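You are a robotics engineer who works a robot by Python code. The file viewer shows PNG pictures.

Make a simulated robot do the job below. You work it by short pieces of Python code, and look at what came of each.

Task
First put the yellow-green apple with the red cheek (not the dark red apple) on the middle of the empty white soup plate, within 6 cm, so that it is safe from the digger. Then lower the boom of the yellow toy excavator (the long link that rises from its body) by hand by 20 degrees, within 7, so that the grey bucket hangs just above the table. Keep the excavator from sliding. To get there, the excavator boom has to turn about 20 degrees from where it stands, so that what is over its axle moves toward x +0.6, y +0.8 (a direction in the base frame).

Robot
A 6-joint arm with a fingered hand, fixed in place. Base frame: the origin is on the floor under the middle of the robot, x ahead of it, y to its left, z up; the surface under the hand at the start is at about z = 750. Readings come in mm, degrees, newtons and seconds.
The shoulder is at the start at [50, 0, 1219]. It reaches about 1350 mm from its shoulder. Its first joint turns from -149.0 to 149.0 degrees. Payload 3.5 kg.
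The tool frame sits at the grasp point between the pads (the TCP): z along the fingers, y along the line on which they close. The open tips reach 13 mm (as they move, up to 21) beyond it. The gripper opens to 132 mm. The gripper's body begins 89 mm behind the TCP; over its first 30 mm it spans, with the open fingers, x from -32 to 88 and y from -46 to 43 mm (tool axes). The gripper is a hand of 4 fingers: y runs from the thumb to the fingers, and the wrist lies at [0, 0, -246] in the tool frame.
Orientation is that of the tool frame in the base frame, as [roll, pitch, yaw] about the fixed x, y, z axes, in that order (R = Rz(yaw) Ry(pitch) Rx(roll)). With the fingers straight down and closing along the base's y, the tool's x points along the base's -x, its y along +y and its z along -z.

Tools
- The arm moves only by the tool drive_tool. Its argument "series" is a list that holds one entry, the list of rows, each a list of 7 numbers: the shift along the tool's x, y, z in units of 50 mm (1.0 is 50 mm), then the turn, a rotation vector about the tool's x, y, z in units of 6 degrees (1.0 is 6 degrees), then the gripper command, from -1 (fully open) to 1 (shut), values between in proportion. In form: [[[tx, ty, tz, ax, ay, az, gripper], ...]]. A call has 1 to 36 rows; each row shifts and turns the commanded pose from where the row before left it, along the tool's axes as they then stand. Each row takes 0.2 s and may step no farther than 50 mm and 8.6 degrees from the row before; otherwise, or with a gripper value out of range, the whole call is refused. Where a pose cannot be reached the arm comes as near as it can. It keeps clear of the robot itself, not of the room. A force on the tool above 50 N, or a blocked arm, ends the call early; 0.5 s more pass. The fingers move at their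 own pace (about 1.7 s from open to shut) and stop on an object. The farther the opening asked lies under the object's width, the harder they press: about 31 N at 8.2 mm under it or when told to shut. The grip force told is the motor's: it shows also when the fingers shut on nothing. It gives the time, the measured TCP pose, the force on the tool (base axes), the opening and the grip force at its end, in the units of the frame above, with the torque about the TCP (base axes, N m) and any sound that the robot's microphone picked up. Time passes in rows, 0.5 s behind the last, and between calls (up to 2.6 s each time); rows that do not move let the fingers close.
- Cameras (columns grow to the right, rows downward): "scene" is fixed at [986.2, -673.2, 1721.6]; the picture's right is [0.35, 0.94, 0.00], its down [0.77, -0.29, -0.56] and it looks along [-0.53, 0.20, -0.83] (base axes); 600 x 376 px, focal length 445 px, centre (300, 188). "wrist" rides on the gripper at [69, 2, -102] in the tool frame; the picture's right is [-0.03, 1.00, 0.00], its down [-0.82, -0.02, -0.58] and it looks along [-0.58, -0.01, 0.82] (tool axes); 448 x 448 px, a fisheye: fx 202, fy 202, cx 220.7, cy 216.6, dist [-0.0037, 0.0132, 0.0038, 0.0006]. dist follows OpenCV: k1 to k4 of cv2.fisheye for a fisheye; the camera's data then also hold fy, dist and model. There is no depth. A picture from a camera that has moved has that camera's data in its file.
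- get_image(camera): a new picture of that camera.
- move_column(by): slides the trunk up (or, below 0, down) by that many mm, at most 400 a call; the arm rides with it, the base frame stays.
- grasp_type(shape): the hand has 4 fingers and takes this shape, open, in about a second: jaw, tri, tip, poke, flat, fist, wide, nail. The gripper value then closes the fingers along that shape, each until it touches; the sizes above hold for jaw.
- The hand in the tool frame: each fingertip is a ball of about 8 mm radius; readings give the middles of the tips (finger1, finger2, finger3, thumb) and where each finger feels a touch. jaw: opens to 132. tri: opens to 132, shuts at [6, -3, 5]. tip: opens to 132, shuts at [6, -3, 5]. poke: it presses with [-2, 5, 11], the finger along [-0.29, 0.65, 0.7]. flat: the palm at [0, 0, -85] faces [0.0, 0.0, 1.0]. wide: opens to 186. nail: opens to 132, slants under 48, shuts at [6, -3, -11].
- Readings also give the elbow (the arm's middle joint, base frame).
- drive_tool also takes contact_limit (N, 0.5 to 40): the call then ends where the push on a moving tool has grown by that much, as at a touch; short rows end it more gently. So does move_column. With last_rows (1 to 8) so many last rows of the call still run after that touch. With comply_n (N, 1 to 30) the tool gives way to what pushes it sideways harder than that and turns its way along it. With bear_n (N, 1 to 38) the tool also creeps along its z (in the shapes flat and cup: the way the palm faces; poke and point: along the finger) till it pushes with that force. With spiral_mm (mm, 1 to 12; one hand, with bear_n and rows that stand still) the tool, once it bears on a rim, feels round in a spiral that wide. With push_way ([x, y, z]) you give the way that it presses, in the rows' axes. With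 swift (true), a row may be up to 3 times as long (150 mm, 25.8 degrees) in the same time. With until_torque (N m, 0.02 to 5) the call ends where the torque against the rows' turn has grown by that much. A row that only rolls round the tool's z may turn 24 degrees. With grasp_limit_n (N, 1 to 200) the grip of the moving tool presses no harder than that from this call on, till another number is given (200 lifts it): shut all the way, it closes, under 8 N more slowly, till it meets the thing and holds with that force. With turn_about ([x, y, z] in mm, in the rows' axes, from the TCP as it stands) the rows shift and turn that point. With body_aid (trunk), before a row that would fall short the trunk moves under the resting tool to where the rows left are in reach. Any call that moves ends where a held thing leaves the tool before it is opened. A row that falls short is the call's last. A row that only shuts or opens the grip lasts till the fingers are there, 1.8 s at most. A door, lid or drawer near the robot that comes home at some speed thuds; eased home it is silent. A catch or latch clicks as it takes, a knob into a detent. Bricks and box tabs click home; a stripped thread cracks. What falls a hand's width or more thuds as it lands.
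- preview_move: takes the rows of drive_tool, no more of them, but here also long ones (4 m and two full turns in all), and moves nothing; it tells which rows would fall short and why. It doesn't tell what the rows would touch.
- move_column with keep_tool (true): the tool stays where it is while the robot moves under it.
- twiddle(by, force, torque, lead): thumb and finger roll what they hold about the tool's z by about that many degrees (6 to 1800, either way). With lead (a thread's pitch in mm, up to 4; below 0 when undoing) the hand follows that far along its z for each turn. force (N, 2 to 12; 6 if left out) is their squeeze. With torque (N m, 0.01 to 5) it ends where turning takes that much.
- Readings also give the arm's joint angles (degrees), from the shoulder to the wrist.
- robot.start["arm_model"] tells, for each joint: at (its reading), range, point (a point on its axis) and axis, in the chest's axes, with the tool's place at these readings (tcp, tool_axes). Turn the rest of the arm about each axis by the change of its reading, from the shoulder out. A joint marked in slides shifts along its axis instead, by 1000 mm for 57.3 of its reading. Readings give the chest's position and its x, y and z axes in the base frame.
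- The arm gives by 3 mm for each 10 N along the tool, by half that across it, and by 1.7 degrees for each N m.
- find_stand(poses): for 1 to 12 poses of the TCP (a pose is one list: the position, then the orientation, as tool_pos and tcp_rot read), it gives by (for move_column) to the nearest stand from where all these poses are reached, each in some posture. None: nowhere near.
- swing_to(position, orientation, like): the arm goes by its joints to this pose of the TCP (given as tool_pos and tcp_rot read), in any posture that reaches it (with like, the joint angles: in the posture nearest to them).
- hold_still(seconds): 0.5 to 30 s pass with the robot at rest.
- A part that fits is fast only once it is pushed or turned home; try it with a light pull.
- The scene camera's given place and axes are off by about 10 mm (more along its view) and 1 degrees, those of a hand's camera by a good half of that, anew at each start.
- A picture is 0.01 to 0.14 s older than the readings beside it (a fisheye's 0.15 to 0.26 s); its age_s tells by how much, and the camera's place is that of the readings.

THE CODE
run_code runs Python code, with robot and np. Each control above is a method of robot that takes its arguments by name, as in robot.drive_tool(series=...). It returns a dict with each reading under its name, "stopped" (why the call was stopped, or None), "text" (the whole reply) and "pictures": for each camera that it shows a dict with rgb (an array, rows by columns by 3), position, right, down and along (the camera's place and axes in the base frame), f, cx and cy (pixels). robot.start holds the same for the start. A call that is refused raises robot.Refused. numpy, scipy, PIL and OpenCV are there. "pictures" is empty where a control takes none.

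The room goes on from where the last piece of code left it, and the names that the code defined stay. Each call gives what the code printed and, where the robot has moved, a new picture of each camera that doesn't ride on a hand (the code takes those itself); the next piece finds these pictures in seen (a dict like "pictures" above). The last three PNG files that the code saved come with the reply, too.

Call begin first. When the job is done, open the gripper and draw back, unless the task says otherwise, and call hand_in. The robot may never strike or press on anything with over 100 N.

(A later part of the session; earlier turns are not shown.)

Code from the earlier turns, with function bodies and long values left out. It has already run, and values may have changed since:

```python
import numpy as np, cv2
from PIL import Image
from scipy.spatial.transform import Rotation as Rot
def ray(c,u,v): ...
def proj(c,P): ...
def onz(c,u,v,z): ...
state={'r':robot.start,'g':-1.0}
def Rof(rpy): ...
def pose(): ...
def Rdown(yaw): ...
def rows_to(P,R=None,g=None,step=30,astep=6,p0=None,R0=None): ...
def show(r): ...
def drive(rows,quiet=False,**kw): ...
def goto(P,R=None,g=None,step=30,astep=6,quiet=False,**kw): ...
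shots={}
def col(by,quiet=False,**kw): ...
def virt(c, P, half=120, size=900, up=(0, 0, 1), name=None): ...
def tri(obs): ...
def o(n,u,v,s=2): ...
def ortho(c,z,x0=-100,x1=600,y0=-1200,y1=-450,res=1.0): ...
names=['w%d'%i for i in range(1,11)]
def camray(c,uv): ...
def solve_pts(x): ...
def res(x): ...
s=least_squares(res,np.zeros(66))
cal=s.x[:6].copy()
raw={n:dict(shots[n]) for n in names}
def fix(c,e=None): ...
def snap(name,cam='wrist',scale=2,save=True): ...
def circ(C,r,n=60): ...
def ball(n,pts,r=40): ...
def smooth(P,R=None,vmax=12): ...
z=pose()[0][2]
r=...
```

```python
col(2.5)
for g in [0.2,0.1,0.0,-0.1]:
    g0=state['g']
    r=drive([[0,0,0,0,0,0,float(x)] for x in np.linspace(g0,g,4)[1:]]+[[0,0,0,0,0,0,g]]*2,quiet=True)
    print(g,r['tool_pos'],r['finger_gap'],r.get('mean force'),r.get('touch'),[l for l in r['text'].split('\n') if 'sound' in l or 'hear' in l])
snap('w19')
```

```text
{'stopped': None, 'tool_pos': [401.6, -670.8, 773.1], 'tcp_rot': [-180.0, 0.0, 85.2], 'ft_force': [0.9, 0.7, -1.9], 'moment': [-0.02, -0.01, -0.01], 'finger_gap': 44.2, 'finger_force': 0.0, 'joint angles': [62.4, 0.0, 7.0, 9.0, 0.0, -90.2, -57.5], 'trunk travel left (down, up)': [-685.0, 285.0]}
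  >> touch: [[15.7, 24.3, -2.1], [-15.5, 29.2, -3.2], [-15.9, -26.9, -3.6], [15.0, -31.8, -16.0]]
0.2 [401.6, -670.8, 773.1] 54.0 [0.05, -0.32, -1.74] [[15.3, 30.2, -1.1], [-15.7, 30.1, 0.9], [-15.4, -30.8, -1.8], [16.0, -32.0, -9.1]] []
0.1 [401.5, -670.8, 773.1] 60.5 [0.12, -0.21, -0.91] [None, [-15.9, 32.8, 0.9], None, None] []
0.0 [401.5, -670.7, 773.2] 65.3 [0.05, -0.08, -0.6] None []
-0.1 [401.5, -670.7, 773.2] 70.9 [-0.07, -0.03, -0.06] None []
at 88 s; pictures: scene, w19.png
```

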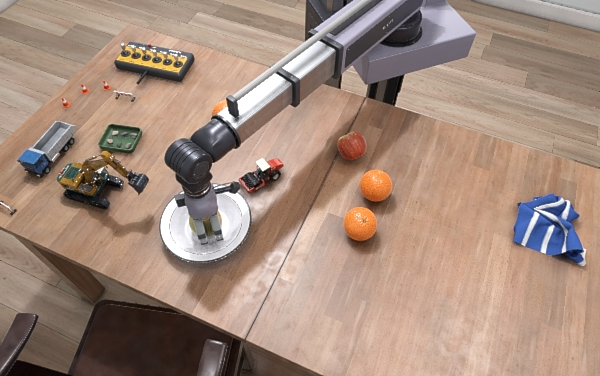

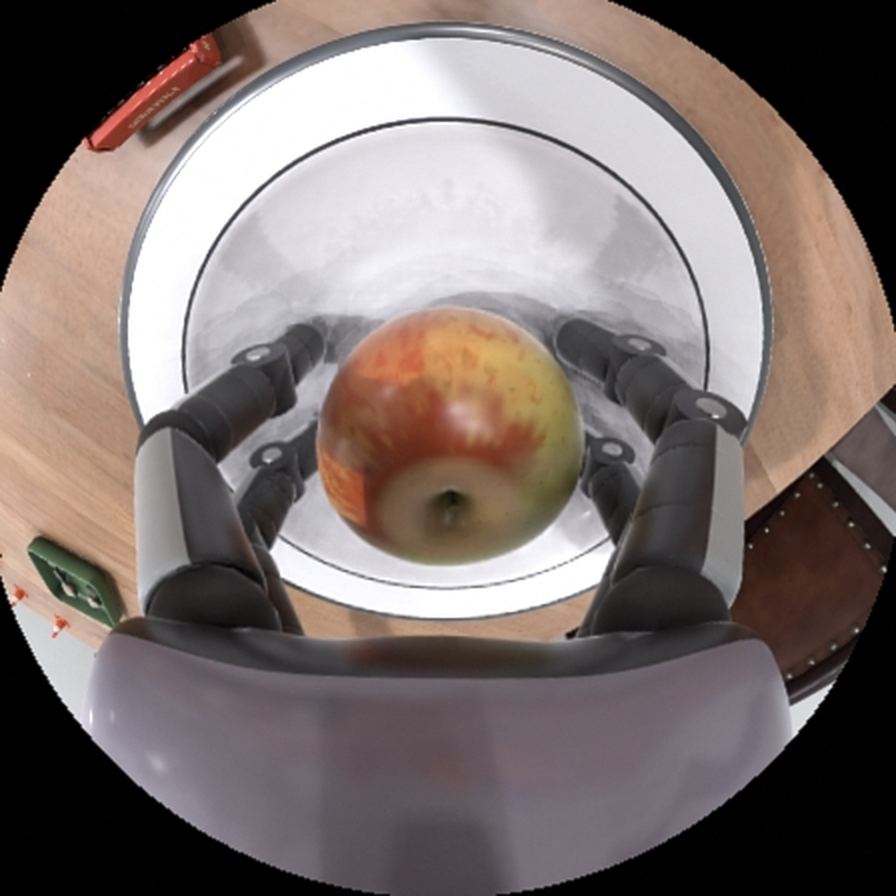

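```python
def grip(g,n=3,hold=2):
    g0=state['g']
    r=drive([[0,0,0,0,0,0,float(x)] for x in np.linspace(g0,g,n+1)[1:]]+[[0,0,0,0,0,0,g]]*hold,quiet=True)
    print(g,r['tool_pos'],r['finger_gap'],r.get('mean force'),r.get('touch'));return r
grip(-0.22)
col(6,contact_limit=2)
grip(-0.4)
col(8,contact_limit=2)
grip(-0.65)
snap('w20')
col(70,contact_limit=2)
snap('w21')
```

```text
-0.22 [401.5, -670.7, 773.2] 79.3 [0.04, -0.15, 0.05] None
{'stopped': None, 'tool_pos': [401.7, -671.1, 779.9], 'tcp_rot': [-180.0, 0.0, 85.2], 'ft_force': [0.4, -0.2, -0.2], 'moment': [0.04, 0.0, -0.01], 'finger_gap': 79.3, 'finger_force': 0.1, 'joint angles': [62.4, 0.0, 7.0, 8.9, 0.0, -90.2, -57.5], 'trunk travel left (down, up)': [-691.0, 279.0]}
-0.4 [401.7, -671.1, 779.6] 90.3 [0.03, -0.01, -0.08] None
{'stopped': None, 'tool_pos': [400.9, -671.3, 788.8], 'tcp_rot': [-180.0, 0.0, 85.2], 'ft_force': [-0.7, 0.6, 0.2], 'moment': [0.01, 0.01, -0.04], 'finger_gap': 90.3, 'finger_force': 0.0, 'joint angles': [62.4, 0.0, 7.0, 8.9, 0.0, -90.2, -57.5], 'trunk travel left (down, up)': [-699.0, 271.0]}
-0.65 [400.8, -671.3, 788.6] 107.3 [0.08, -0.01, -0.03] None
{'stopped': None, 'tool_pos': [401.8, -671.7, 858.4], 'tcp_rot': [-180.0, 0.0, 85.2], 'ft_force': [-0.3, -0.5, -0.6], 'moment': [-0.02, -0.04, 0.0], 'finger_gap': 107.3, 'finger_force': 0.1, 'joint angles': [62.3, 0.0, 7.0, 8.9, 0.0, -90.2, -57.5], 'trunk travel left (down, up)': [-769.0, 201.0]}
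at 100 s; pictures: scene, w20.png, w21.png
```

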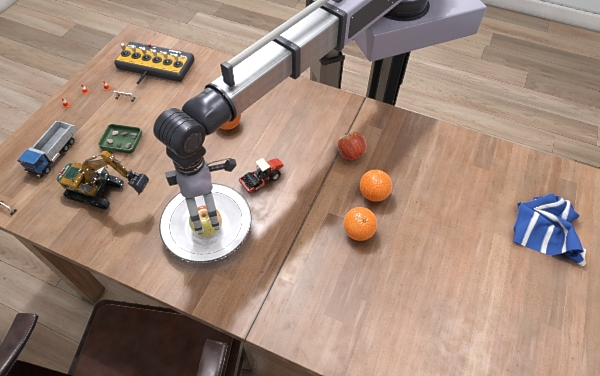

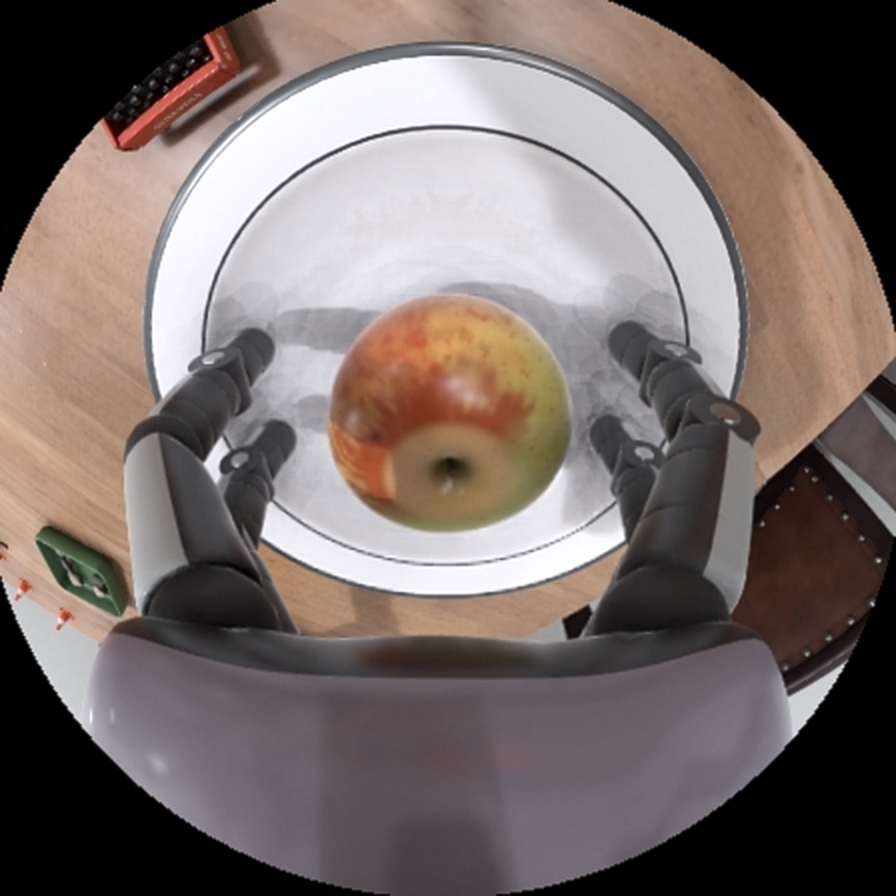

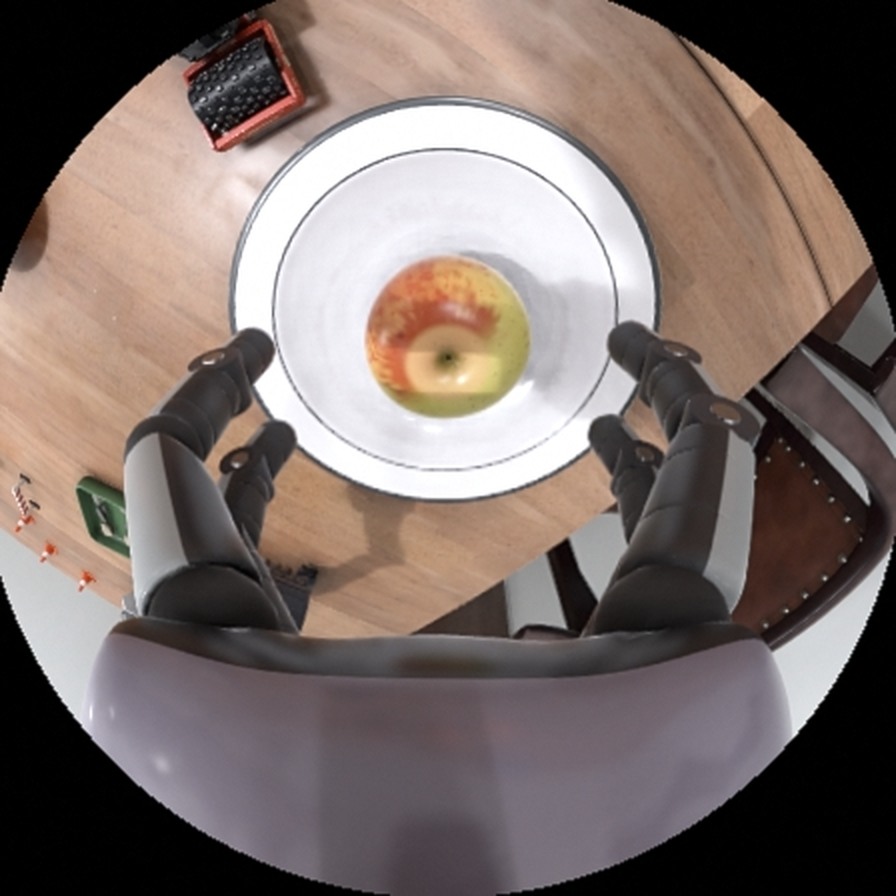

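```python
print('apple',ball('w21',[(365,338),(530,338),(447,255),(447,417)]))
c=shots['w21'];p,R=pose()
print(state['r']['fingertips'])
tips=p+R.apply(np.array(state['r']['fingertips']))
im=cv2.resize(c['rgb'],None,fx=3,fy=3,interpolation=cv2.INTER_CUBIC)
for t in tips:
    uv=(proj(c,t)+.5)*3-.5;rad=8.0/np.linalg.norm(t-c['position'])*202*3
    cv2.circle(im,tuple(int(round(x)) for x in uv),int(rad),(0,255,0),1)
Image.fromarray(im[380:800,250:1100]).resize((1700,840)).save('a.png')
# plate rim fit
from scipy.optimize import least_squares
rim=[o('w21',445,97),o('w21',230,295),o('w21',661,290),o('w21',445,502),o('w20',445,42),o('w20',144,315),o('w20',749,315),o('w20',447,597),o('w1',399,228),o('w1',648,228),o('w1',524,107),o('w1',524,350)]
def rr(x):
    return [np.linalg.norm(onz(*q,x[2])[:2]-x[:2])-x[3] for q in rim]
q=least_squares(rr,[404,-673,772,110]);print(q.x,q.fun)
col(140)
```

```text
apple [ 403.81 -679.05  773.13]
[[18.0, 62.6, 5.3], [-18.4, 61.8, 6.3], [-18.9, -62.6, 5.5], [19.4, -61.3, 5.1]]
[ 403.8  -674.88  780.8   108.61] [-1.11  0.28 -0.45  0.98 -0.18  0.12  0.74 -0.79  0.18  0.48  0.43 -0.68]
{'stopped': None, 'tool_pos': [402.2, -672.0, 998.2], 'tcp_rot': [-180.0, 0.0, 85.2], 'ft_force': [0.0, -0.6, 0.7], 'moment': [0.0, 0.01, -0.02], 'finger_gap': 107.3, 'finger_force': 0.0, 'joint angles': [62.3, 0.0, 7.0, 8.9, 0.0, -90.2, -57.5], 'trunk travel left (down, up)': [-909.0, 61.0]}
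at 102 s; pictures: scene, a.png
```

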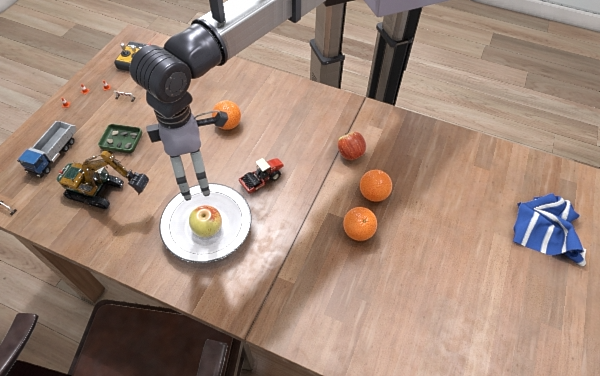

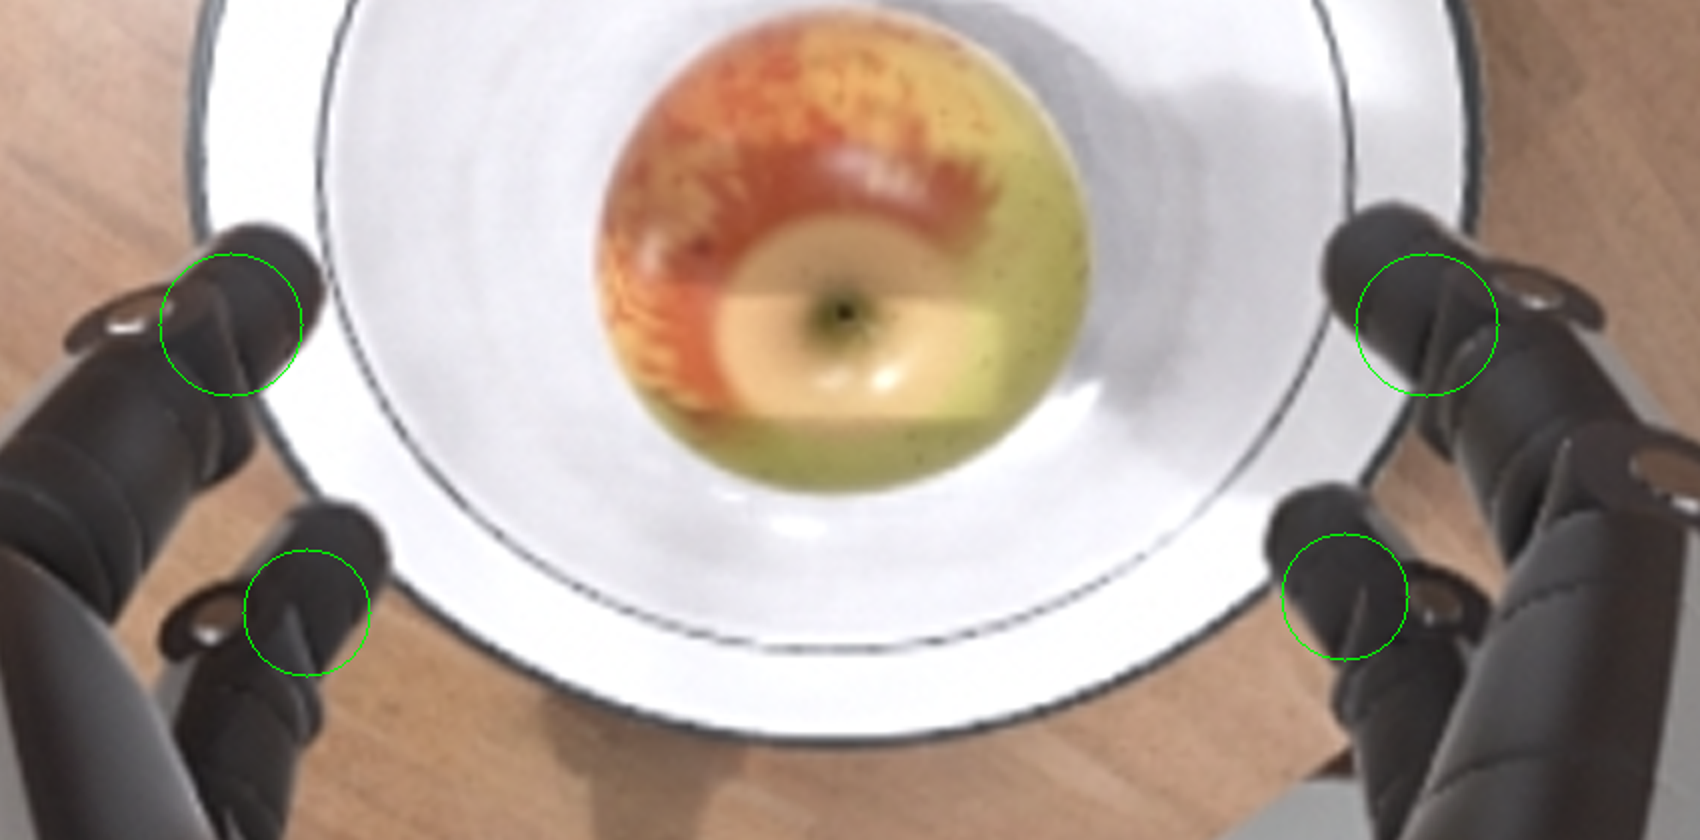

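```python
pix=np.array([[1388,266],[1322,540],[331,558],[258,287]])/2+[250,380];pix=(pix+.5)/3-.5
tp=p+R.apply(np.array([[18,62.2,5],[-18,62.2,5],[-18,-62,5],[18,-62,5]]))
def rr(x):
    c2=dict(c);c2['position']=c['position']+R.apply(x);return (proj(c2,tp)-pix).ravel()
q=least_squares(rr,[0,0,0]);print(q.x,q.fun)
q=least_squares(lambda x:rr([0,0,x[0]]),[0]);print(q.x,q.fun)
```

```text
[ -1.44   0.31 -10.03] [-0.19  1.24  0.49  0.26 -0.5  -1.39  0.09 -0.21]
[-11.37] [-0.95  2.43 -0.12  0.78  0.87 -0.89  1.72  0.89]
at 102 s; pictures: none, as the robot has not moved
```

```python
cal[3:6]+=np.array([0,6.1,-8.6])
for n in list(raw):
    shots[n]=fix(raw[n],s.x[6:].reshape(-1,6)[names.index(n)] if n in names else None)
def planeview(c,O,ex,ey,xr,yr,res=0.25,grid=20):
    xs=np.arange(xr[0],xr[1],res);ys=np.arange(yr[1],yr[0],-res)
    X,Y=np.meshgrid(xs,ys);P=np.array(O)+X[...,None]*np.array(ex)+Y[...,None]*np.array(ey)
    m=proj(c,P.reshape(-1,3)).reshape(X.shape+(2,)).astype(np.float32)
    im=cv2.remap(c['rgb'],m[...,0],m[...,1],cv2.INTER_CUBIC)
    if grid:
        for x in np.arange(np.ceil(xr[0]/grid)*grid,xr[1],grid):
            u=int(round((x-xr[0])/res));cv2.putText(im,str(int(x)),(u-10,12),0,0.4,(0,255,255),1)
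            for y in np.arange(np.ceil(yr[0]/grid)*grid,yr[1],grid):
                v=int(round((yr[1]-y)/res));cv2.circle(im,(u,v),1,(0,255,255),-1)
        for y in np.arange(np.ceil(yr[0]/grid)*grid,yr[1],grid):
            v=int(round((yr[1]-y)/res));cv2.putText(im,str(int(y)),(0,v+4),0,0.4,(0,255,255),1)
    return im
eu=np.array([0.6,0.8,0]);en=np.array([0.8,-0.6,0]);ez=np.array([0,0,1.]);O=np.array([200,-920,0.])
for n in ['w3','w5','w7','w8','w1']: print(n,(shots[n]['position']-O)@eu,(shots[n]['position']-O)@en)
ims=[planeview(shots[n],O+ez*zz,eu,-en,(-120,220),(-60,60),res=0.25) for n,zz in [('w3',860),('w5',860),('w5',930)]]
Image.fromarray(np.vstack(ims)).save('a.png')
```

```text
w3 67.39493644681656 -6.807538189145859
w5 78.46656842787529 7.316651343067567
w7 149.44919468150755 8.255748283102813
w8 231.83678159638146 23.261654643958767
w1 307.8803897678763 -65.94094898276715
at 102 s; pictures: a.png
```

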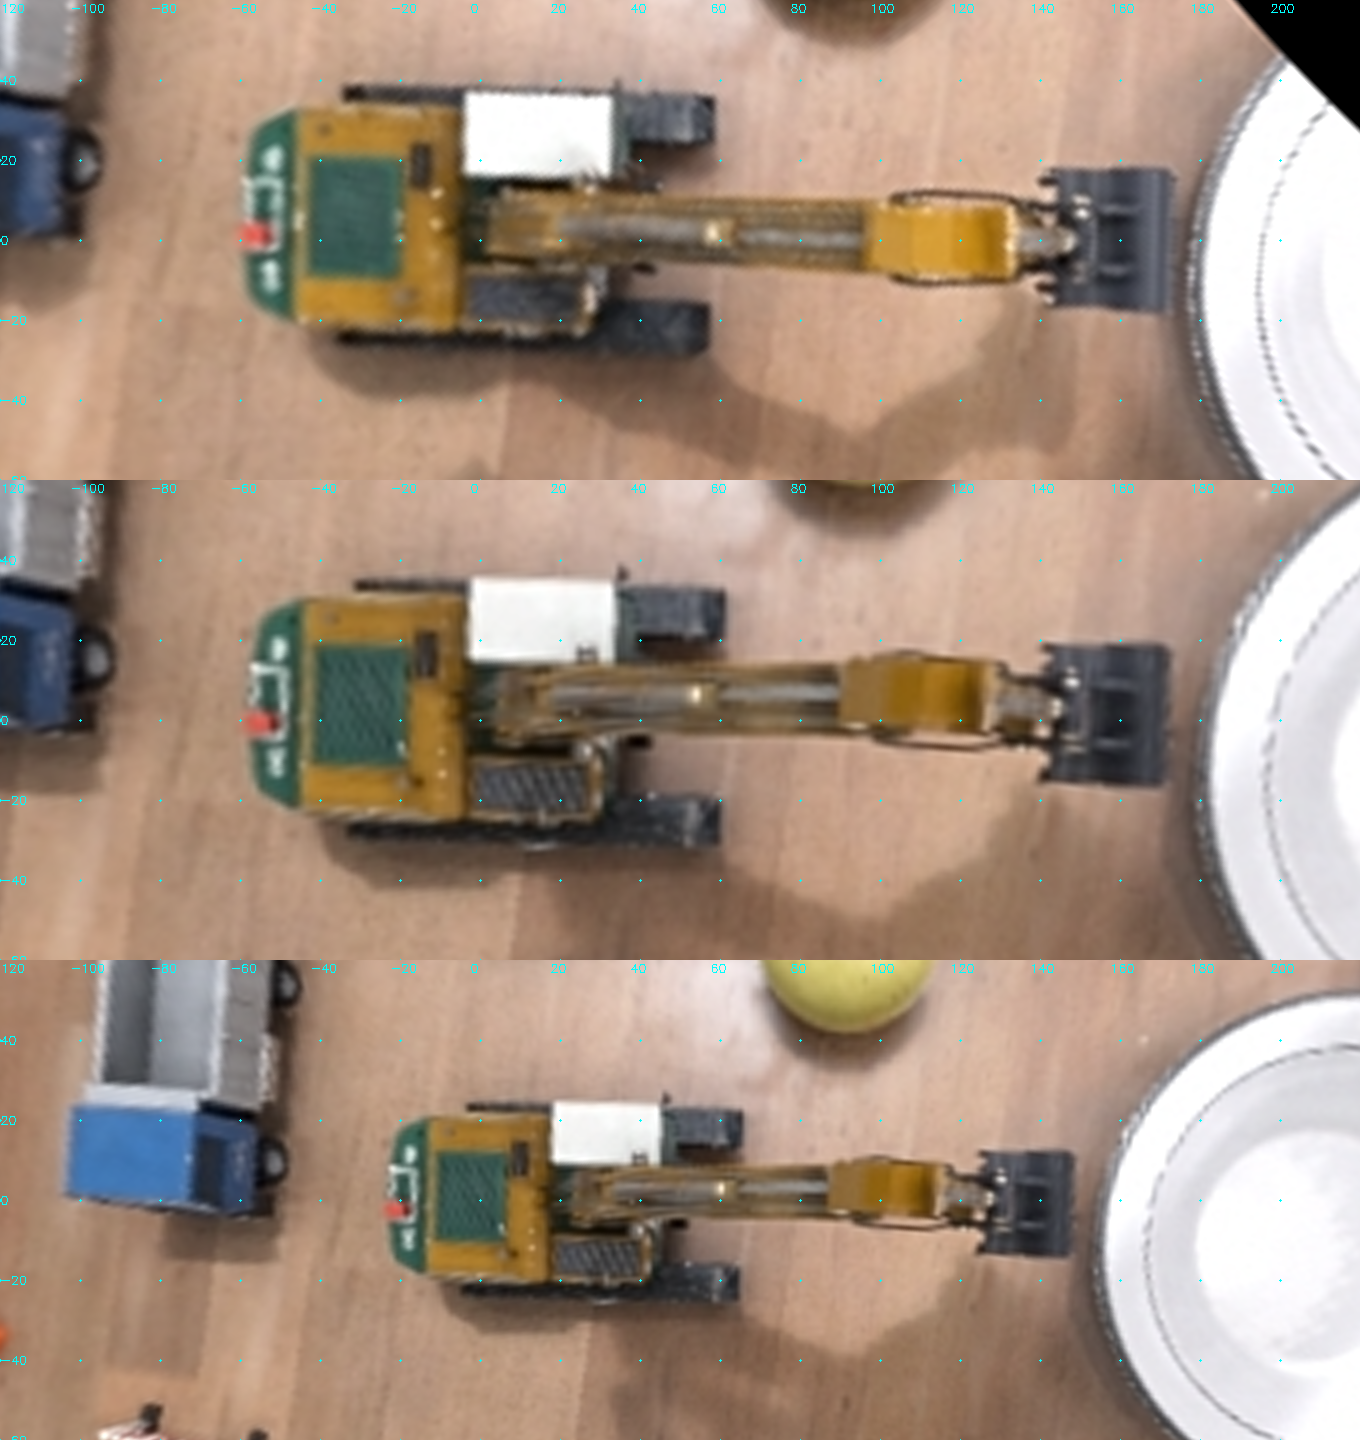

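```python
O=np.array([197.6,-918.2,0]);th=np.radians(52.3);eu=np.array([np.cos(th),np.sin(th),0]);en=np.array([np.sin(th),-np.cos(th),0])
def W(s_,n_,z_=0): return O+s_*eu+n_*en+z_*ez
def loc(P): P=np.array(P)-O;return np.array([P@eu,P@en,P[2]])
WR=np.array([0,0,-246.4])
def wrows(Pxy,R,g=None,step=30,astep=6):
    p0,R0=pose();w0=p0+R0.apply(WR);w1=np.array([Pxy[0],Pxy[1],0])+R.apply(WR);w1[2]=w0[2]
    rv=(R0.inv()*R).as_rotvec()
    n=int(max(1,np.ceil((np.linalg.norm(w1-w0)+246*np.linalg.norm(rv[:2]))/step),np.ceil(np.degrees(np.linalg.norm(rv))/astep)))
    rows=[];pc,Rc=p0,R0
    for i in range(1,n+1):
        Rn=R0*Rot.from_rotvec(rv*i/n);pn=w0+(w1-w0)*i/n-Rn.apply(WR)
        rows.append([*map(float,Rc.inv().apply(pn-pc)/50),*map(float,np.degrees((Rc.inv()*Rn).as_rotvec())/6),float(state['g'] if g is None else g)])
        pc,Rc=pn,Rn
    return rows
def Rtilt(yaw,t): # tool x toward yaw; tip tilted by t away from tool x (toward where the camera looks)
    return Rdown(yaw)*Rot.from_euler('y',-t,degrees=True)
print(Rtilt(-37.7,25).as_matrix())
drive(wrows(W(70,190),Rdown(-37.7),g=-1))
rows=wrows(W(70,110),Rtilt(-37.7,25))
print(robot.preview_move(series=[rows])['text'])
```

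```text
[[ 0.72 -0.61 -0.33]
 [-0.55 -0.79  0.26]
 [-0.42  0.   -0.91]]
{'stopped': None, 'tool_pos': [389.5, -978.4, 998.4], 'tcp_rot': [-179.9, 0.4, -37.5], 'ft_force': [-0.2, 0.0, 0.7], 'moment': [0.0, 0.0, 0.02], 'finger_gap': 131.0, 'finger_force': 0.0, 'joint angles': [70.8, 0.0, 15.1, 16.8, -0.2, -90.4, 56.7], 'trunk travel left (down, up)': [-909.0, 61.0]}
  >> joints allow a turn about the tool's z of: [110.0, -230.0]
every row is in reach
fingertips at the last pose, as now bent (base frame): [[294.0, -997.0, 1008.0], [268.0, -977.0, 1022.0], [359.0, -860.0, 1023.0], [385.0, -881.0, 1007.0]]
at 107 s; pictures: scene
```

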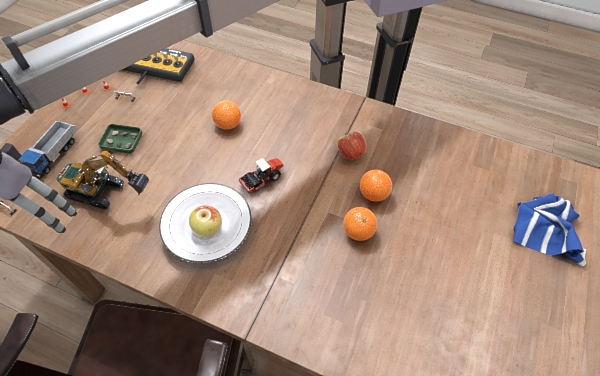

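```python
drive(rows,quiet=True)
col(905-pose()[0][2],contact_limit=3)
robot.hold_still(seconds=0.5);snap('b1')
print(loc(shots['b1']['position']))
Image.fromarray(planeview(shots['b1'],W(0,7),eu,ez,(-90,230),(730,980),res=0.25)).save('a.png')
```

```text
{'stopped': None, 'tool_pos': [326.3, -930.0, 905.8], 'tcp_rot': [180.0, 24.8, -37.8], 'ft_force': [-0.2, 0.3, -1.1], 'moment': [0.02, 0.0, -0.01], 'finger_gap': 131.0, 'finger_force': 0.0, 'joint angles': [70.1, 0.0, 15.7, 17.3, -13.9, -110.8, 55.2], 'trunk travel left (down, up)': [-795.0, 175.0]}
[ 67.44 216.88 980.12]
at 116 s; pictures: scene, b1.png, a.png
```

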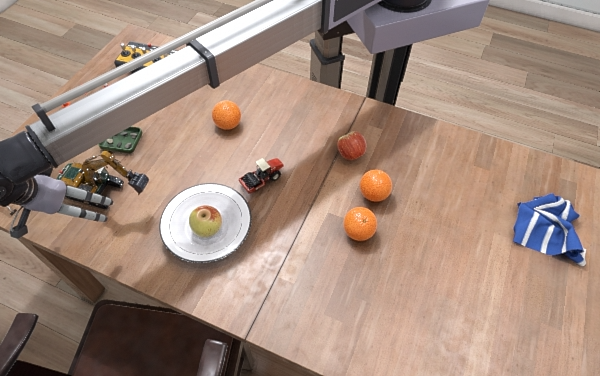

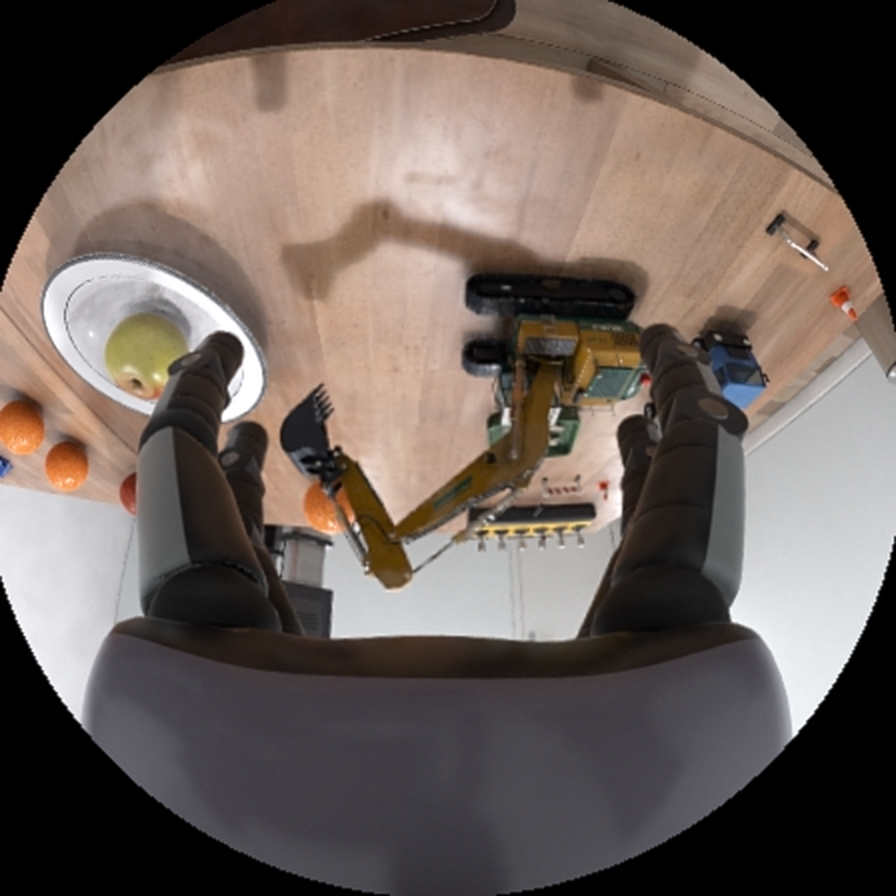

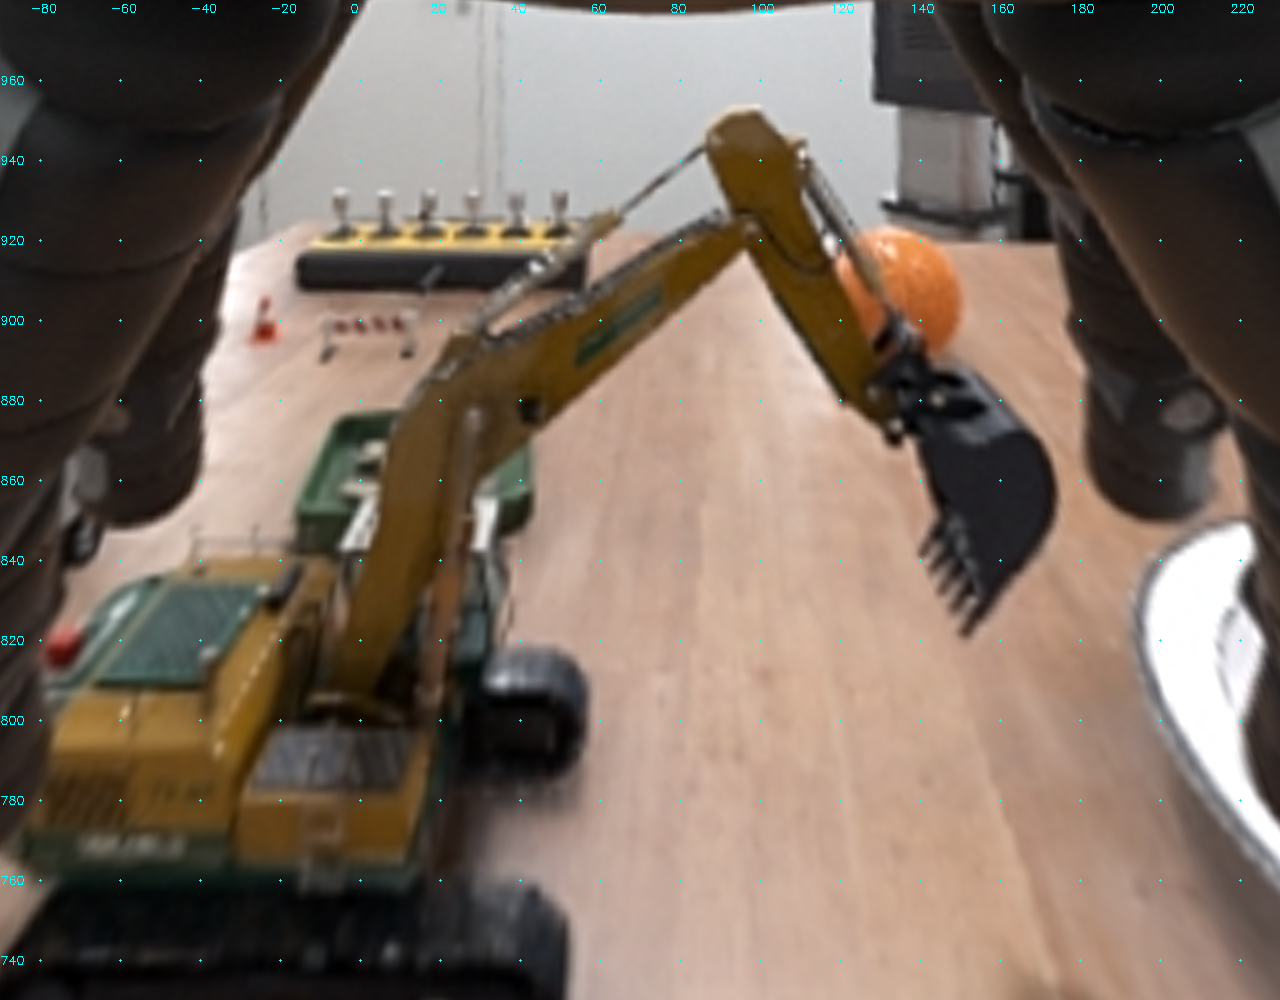

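```python
drive(wrows(W(10,70),Rtilt(-37.7,15)))
robot.hold_still(seconds=0.5);snap('b2',save=False);print(loc(shots['b2']['position']))
col(850-pose()[0][2],contact_limit=3)
robot.hold_still(seconds=0.5);snap('b3',save=False);print(loc(shots['b3']['position']))
ims=[planeview(shots[n],W(0,7),eu,ez,(-40,110),(770,950),res=0.2,grid=10) for n in ['b2','b3']]
Image.fromarray(np.hstack(ims)).save('a.png')
virt(shots['b2'],W(10,0,830),70,name='v2');virt(shots['b3'],W(10,0,830),70,name='v3')
```

```text
{'stopped': None, 'tool_pos': [259.6, -952.0, 891.1], 'tcp_rot': [180.0, 14.9, -37.8], 'ft_force': [1.0, 0.1, 0.2], 'moment': [-0.07, -0.02, -0.01], 'finger_gap': 131.0, 'finger_force': 0.0, 'joint angles': [75.3, 0.0, 14.8, 16.4, -9.2, -101.7, 51.7], 'trunk travel left (down, up)': [-795.0, 175.0]}
  >> joints allow a turn about the tool's z of: [120.0, -220.0]
[  9.72 163.84 982.02]
{'stopped': None, 'tool_pos': [260.4, -952.4, 850.5], 'tcp_rot': [179.9, 14.9, -37.9], 'ft_force': [0.0, 0.4, 0.0], 'moment': [0.03, -0.02, -0.03], 'finger_gap': 131.0, 'finger_force': 0.0, 'joint angles': [75.2, 0.0, 14.8, 16.4, -9.3, -101.7, 51.7], 'trunk travel left (down, up)': [-753.0, 217.0]}
[ 10.08 164.34 941.22]
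at 122 s; pictures: scene, a.png, v2.png, v3.png
```

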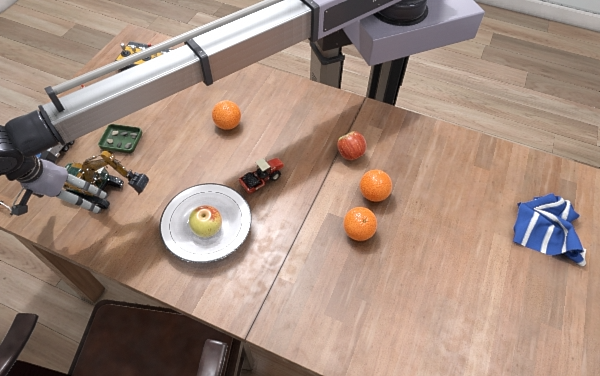

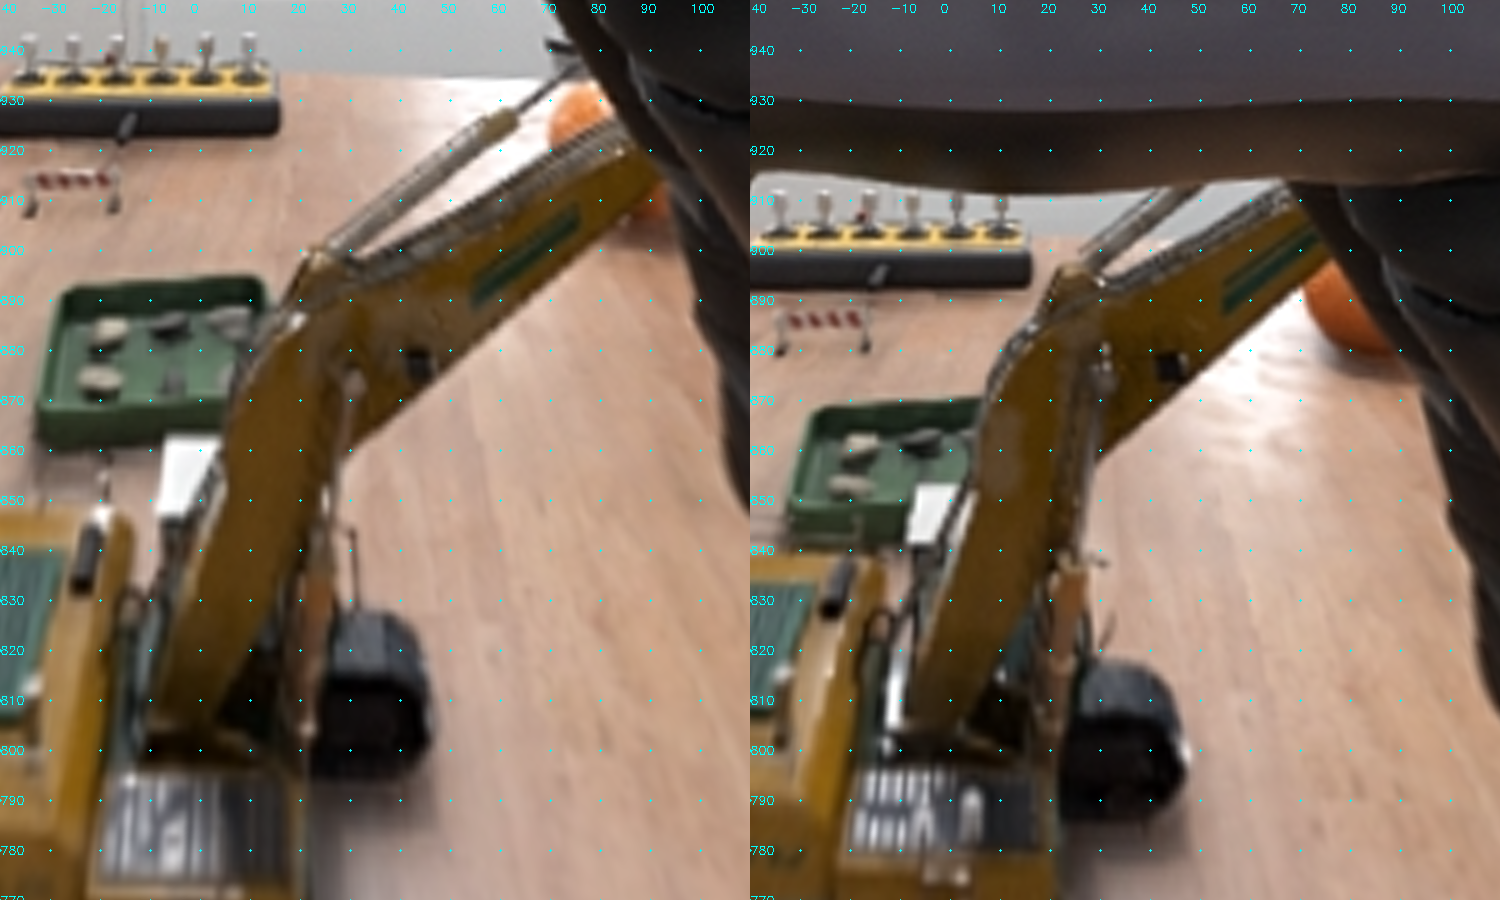

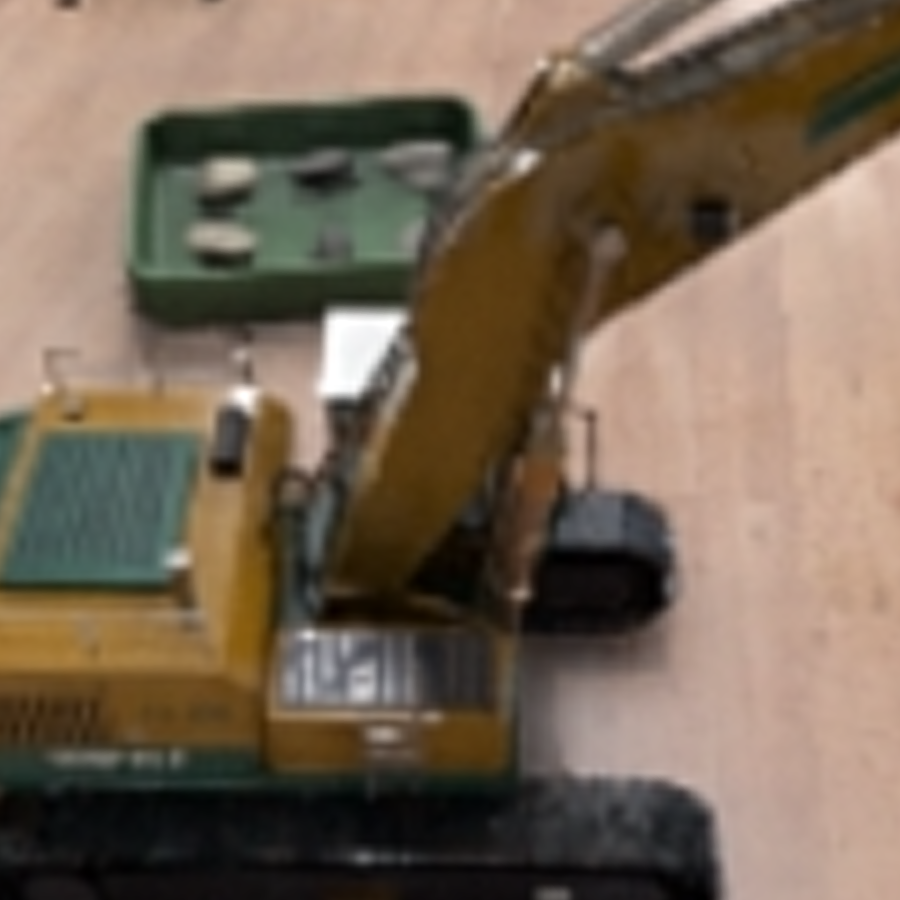

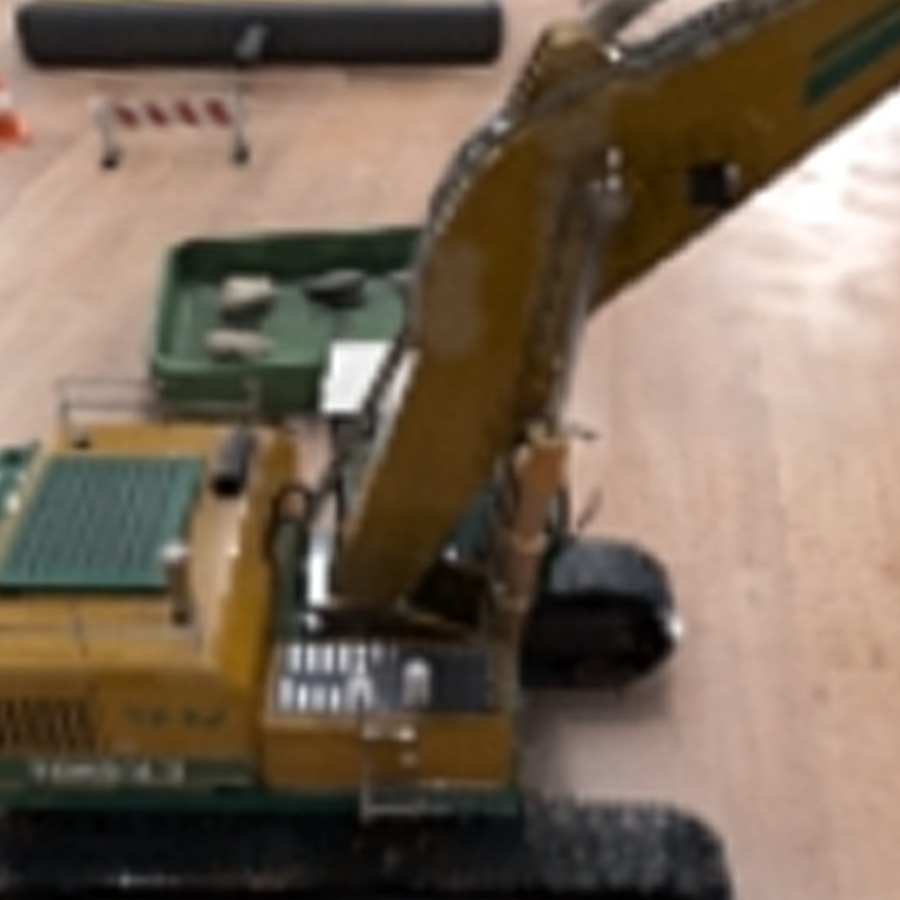

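```python
col(1020-pose()[0][2],quiet=True)
drive(wrows(W(59,0),Rdown(52.3),g=-0.1))
Rg=Rtilt(52.3,-30);print(Rg.as_matrix())
rows=wrows(W(59,0),Rg)
print(robot.preview_move(series=[rows])['text'])
```

```text
{'stopped': None, 'tool_pos': [234.9, -871.2, 1011.5], 'tcp_rot': [-179.8, 0.2, 52.5], 'ft_force': [0.4, -0.3, 1.2], 'moment': [-0.01, -0.02, 0.0], 'finger_gap': 71.9, 'finger_force': 0.2, 'joint angles': [78.0, 0.0, 11.1, 12.5, -0.2, -90.0, -40.5], 'trunk travel left (down, up)': [-923.0, 47.0]}
  >> joints allow a turn about the tool's z of: [210.0, -130.0]
[[ 0.53  0.79  0.31]
 [ 0.69 -0.61  0.4 ]
 [ 0.5   0.   -0.87]]
every row is in reach
fingertips at the last pose, as now bent (base frame): [[279.0, -884.0, 1050.0], [260.0, -909.0, 1032.0], [190.0, -855.0, 1031.0], [210.0, -830.0, 1050.0]]
at 128 s; pictures: scene
```

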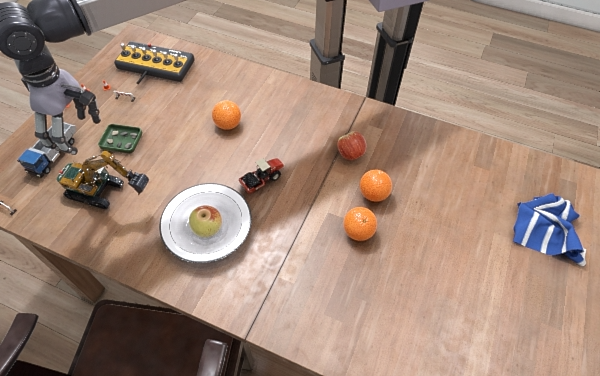

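```python
drive(wrows(W(56.5,0),Rg),quiet=True)
drive(wrows(W(56.5,0),Rg),quiet=True)
col(947-pose()[0][2],contact_limit=2)
robot.hold_still(seconds=0.5);snap('g1');print(loc(pose()[0]),loc(shots['g1']['position']))
ims=[planeview(shots['g1'],O+ez*zz,eu,-en,(-100,200),(-50,50),res=0.25,grid=10) for zz in [890,920,950]]
Image.fromarray(np.vstack(ims)).save('a.png')
```

```text
{'stopped': None, 'tool_pos': [233.7, -873.0, 946.4], 'tcp_rot': [-179.9, -30.3, 52.1], 'ft_force': [-0.9, -0.2, -0.3], 'moment': [0.01, 0.01, -0.02], 'finger_gap': 71.9, 'finger_force': 0.0, 'joint angles': [83.7, 0.0, 13.5, 14.9, 22.0, -111.2, -41.7], 'trunk travel left (down, up)': [-825.0, 145.0]}
[ 57.84   0.92 946.4 ] [  58.81    3.07 1076.71]
at 138 s; pictures: scene, g1.png, a.png
```

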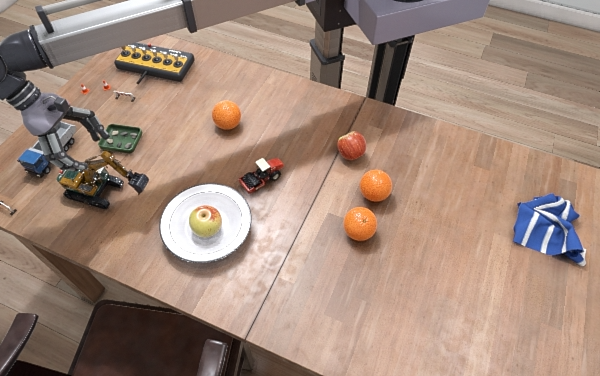

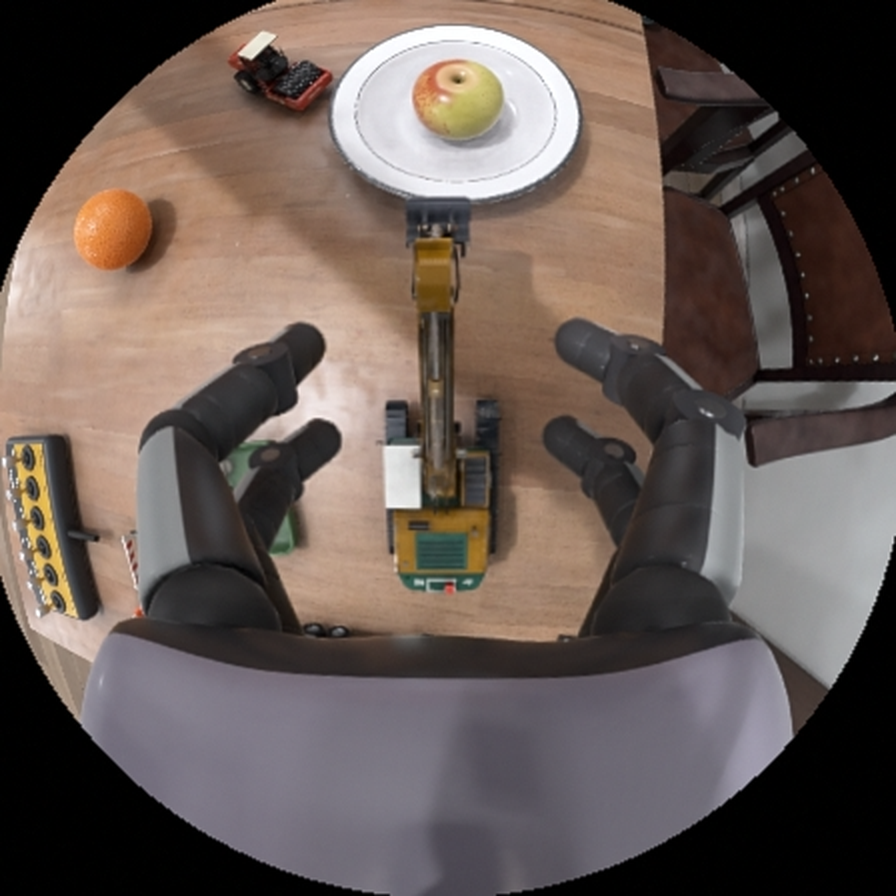

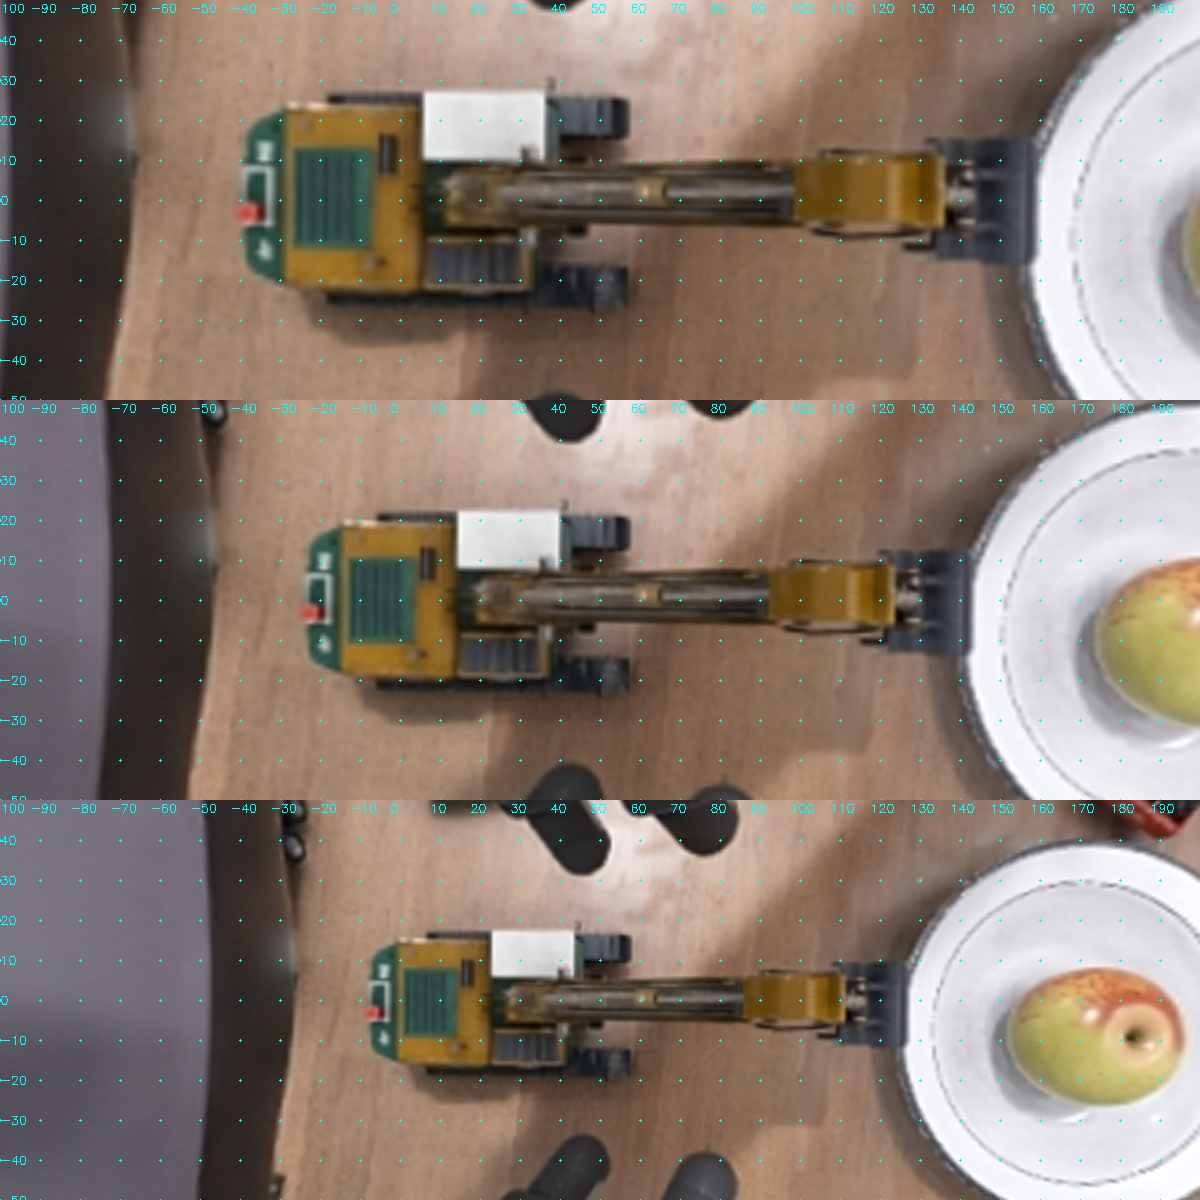

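```python
drive(wrows(W(56.5,-1.2),Rg)+[[0,0,0,0,0,0,state['g']]],quiet=True)
col(902-pose()[0][2],contact_limit=2)
grip(0.55,n=4,hold=3)
snap('g2',scale=3);p,R=pose();print(loc(p),[loc(p+R.apply(t)) for t in state['r']['fingertips']])
snap('s2','scene',save=False);Image.fromarray(shots['s2']['rgb']).crop((30,100,180,230)).resize((1050,910),Image.LANCZOS).save('a.png')
```

```text
{'stopped': None, 'tool_pos': [229.4, -872.3, 900.5], 'tcp_rot': [180.0, -29.8, 52.1], 'ft_force': [0.7, -0.6, -0.3], 'moment': [0.04, 0.0, 0.0], 'finger_gap': 71.9, 'finger_force': 0.1, 'joint angles': [83.8, 0.0, 13.5, 14.8, 21.7, -110.9, -41.9], 'trunk travel left (down, up)': [-781.0, 189.0]}
0.55 [229.4, -872.3, 900.7] 28.9 [-0.03, 0.08, 0.02] None
[ 55.76  -2.91 900.7 ] [array([ 73.87,  19.06, 904.77]), array([ 42.35,  19.75, 887.76]), array([ 43.02, -26.05, 887.48]), array([ 75.15, -26.04, 905.42])]
at 146 s; pictures: scene, g2.png, a.png
```

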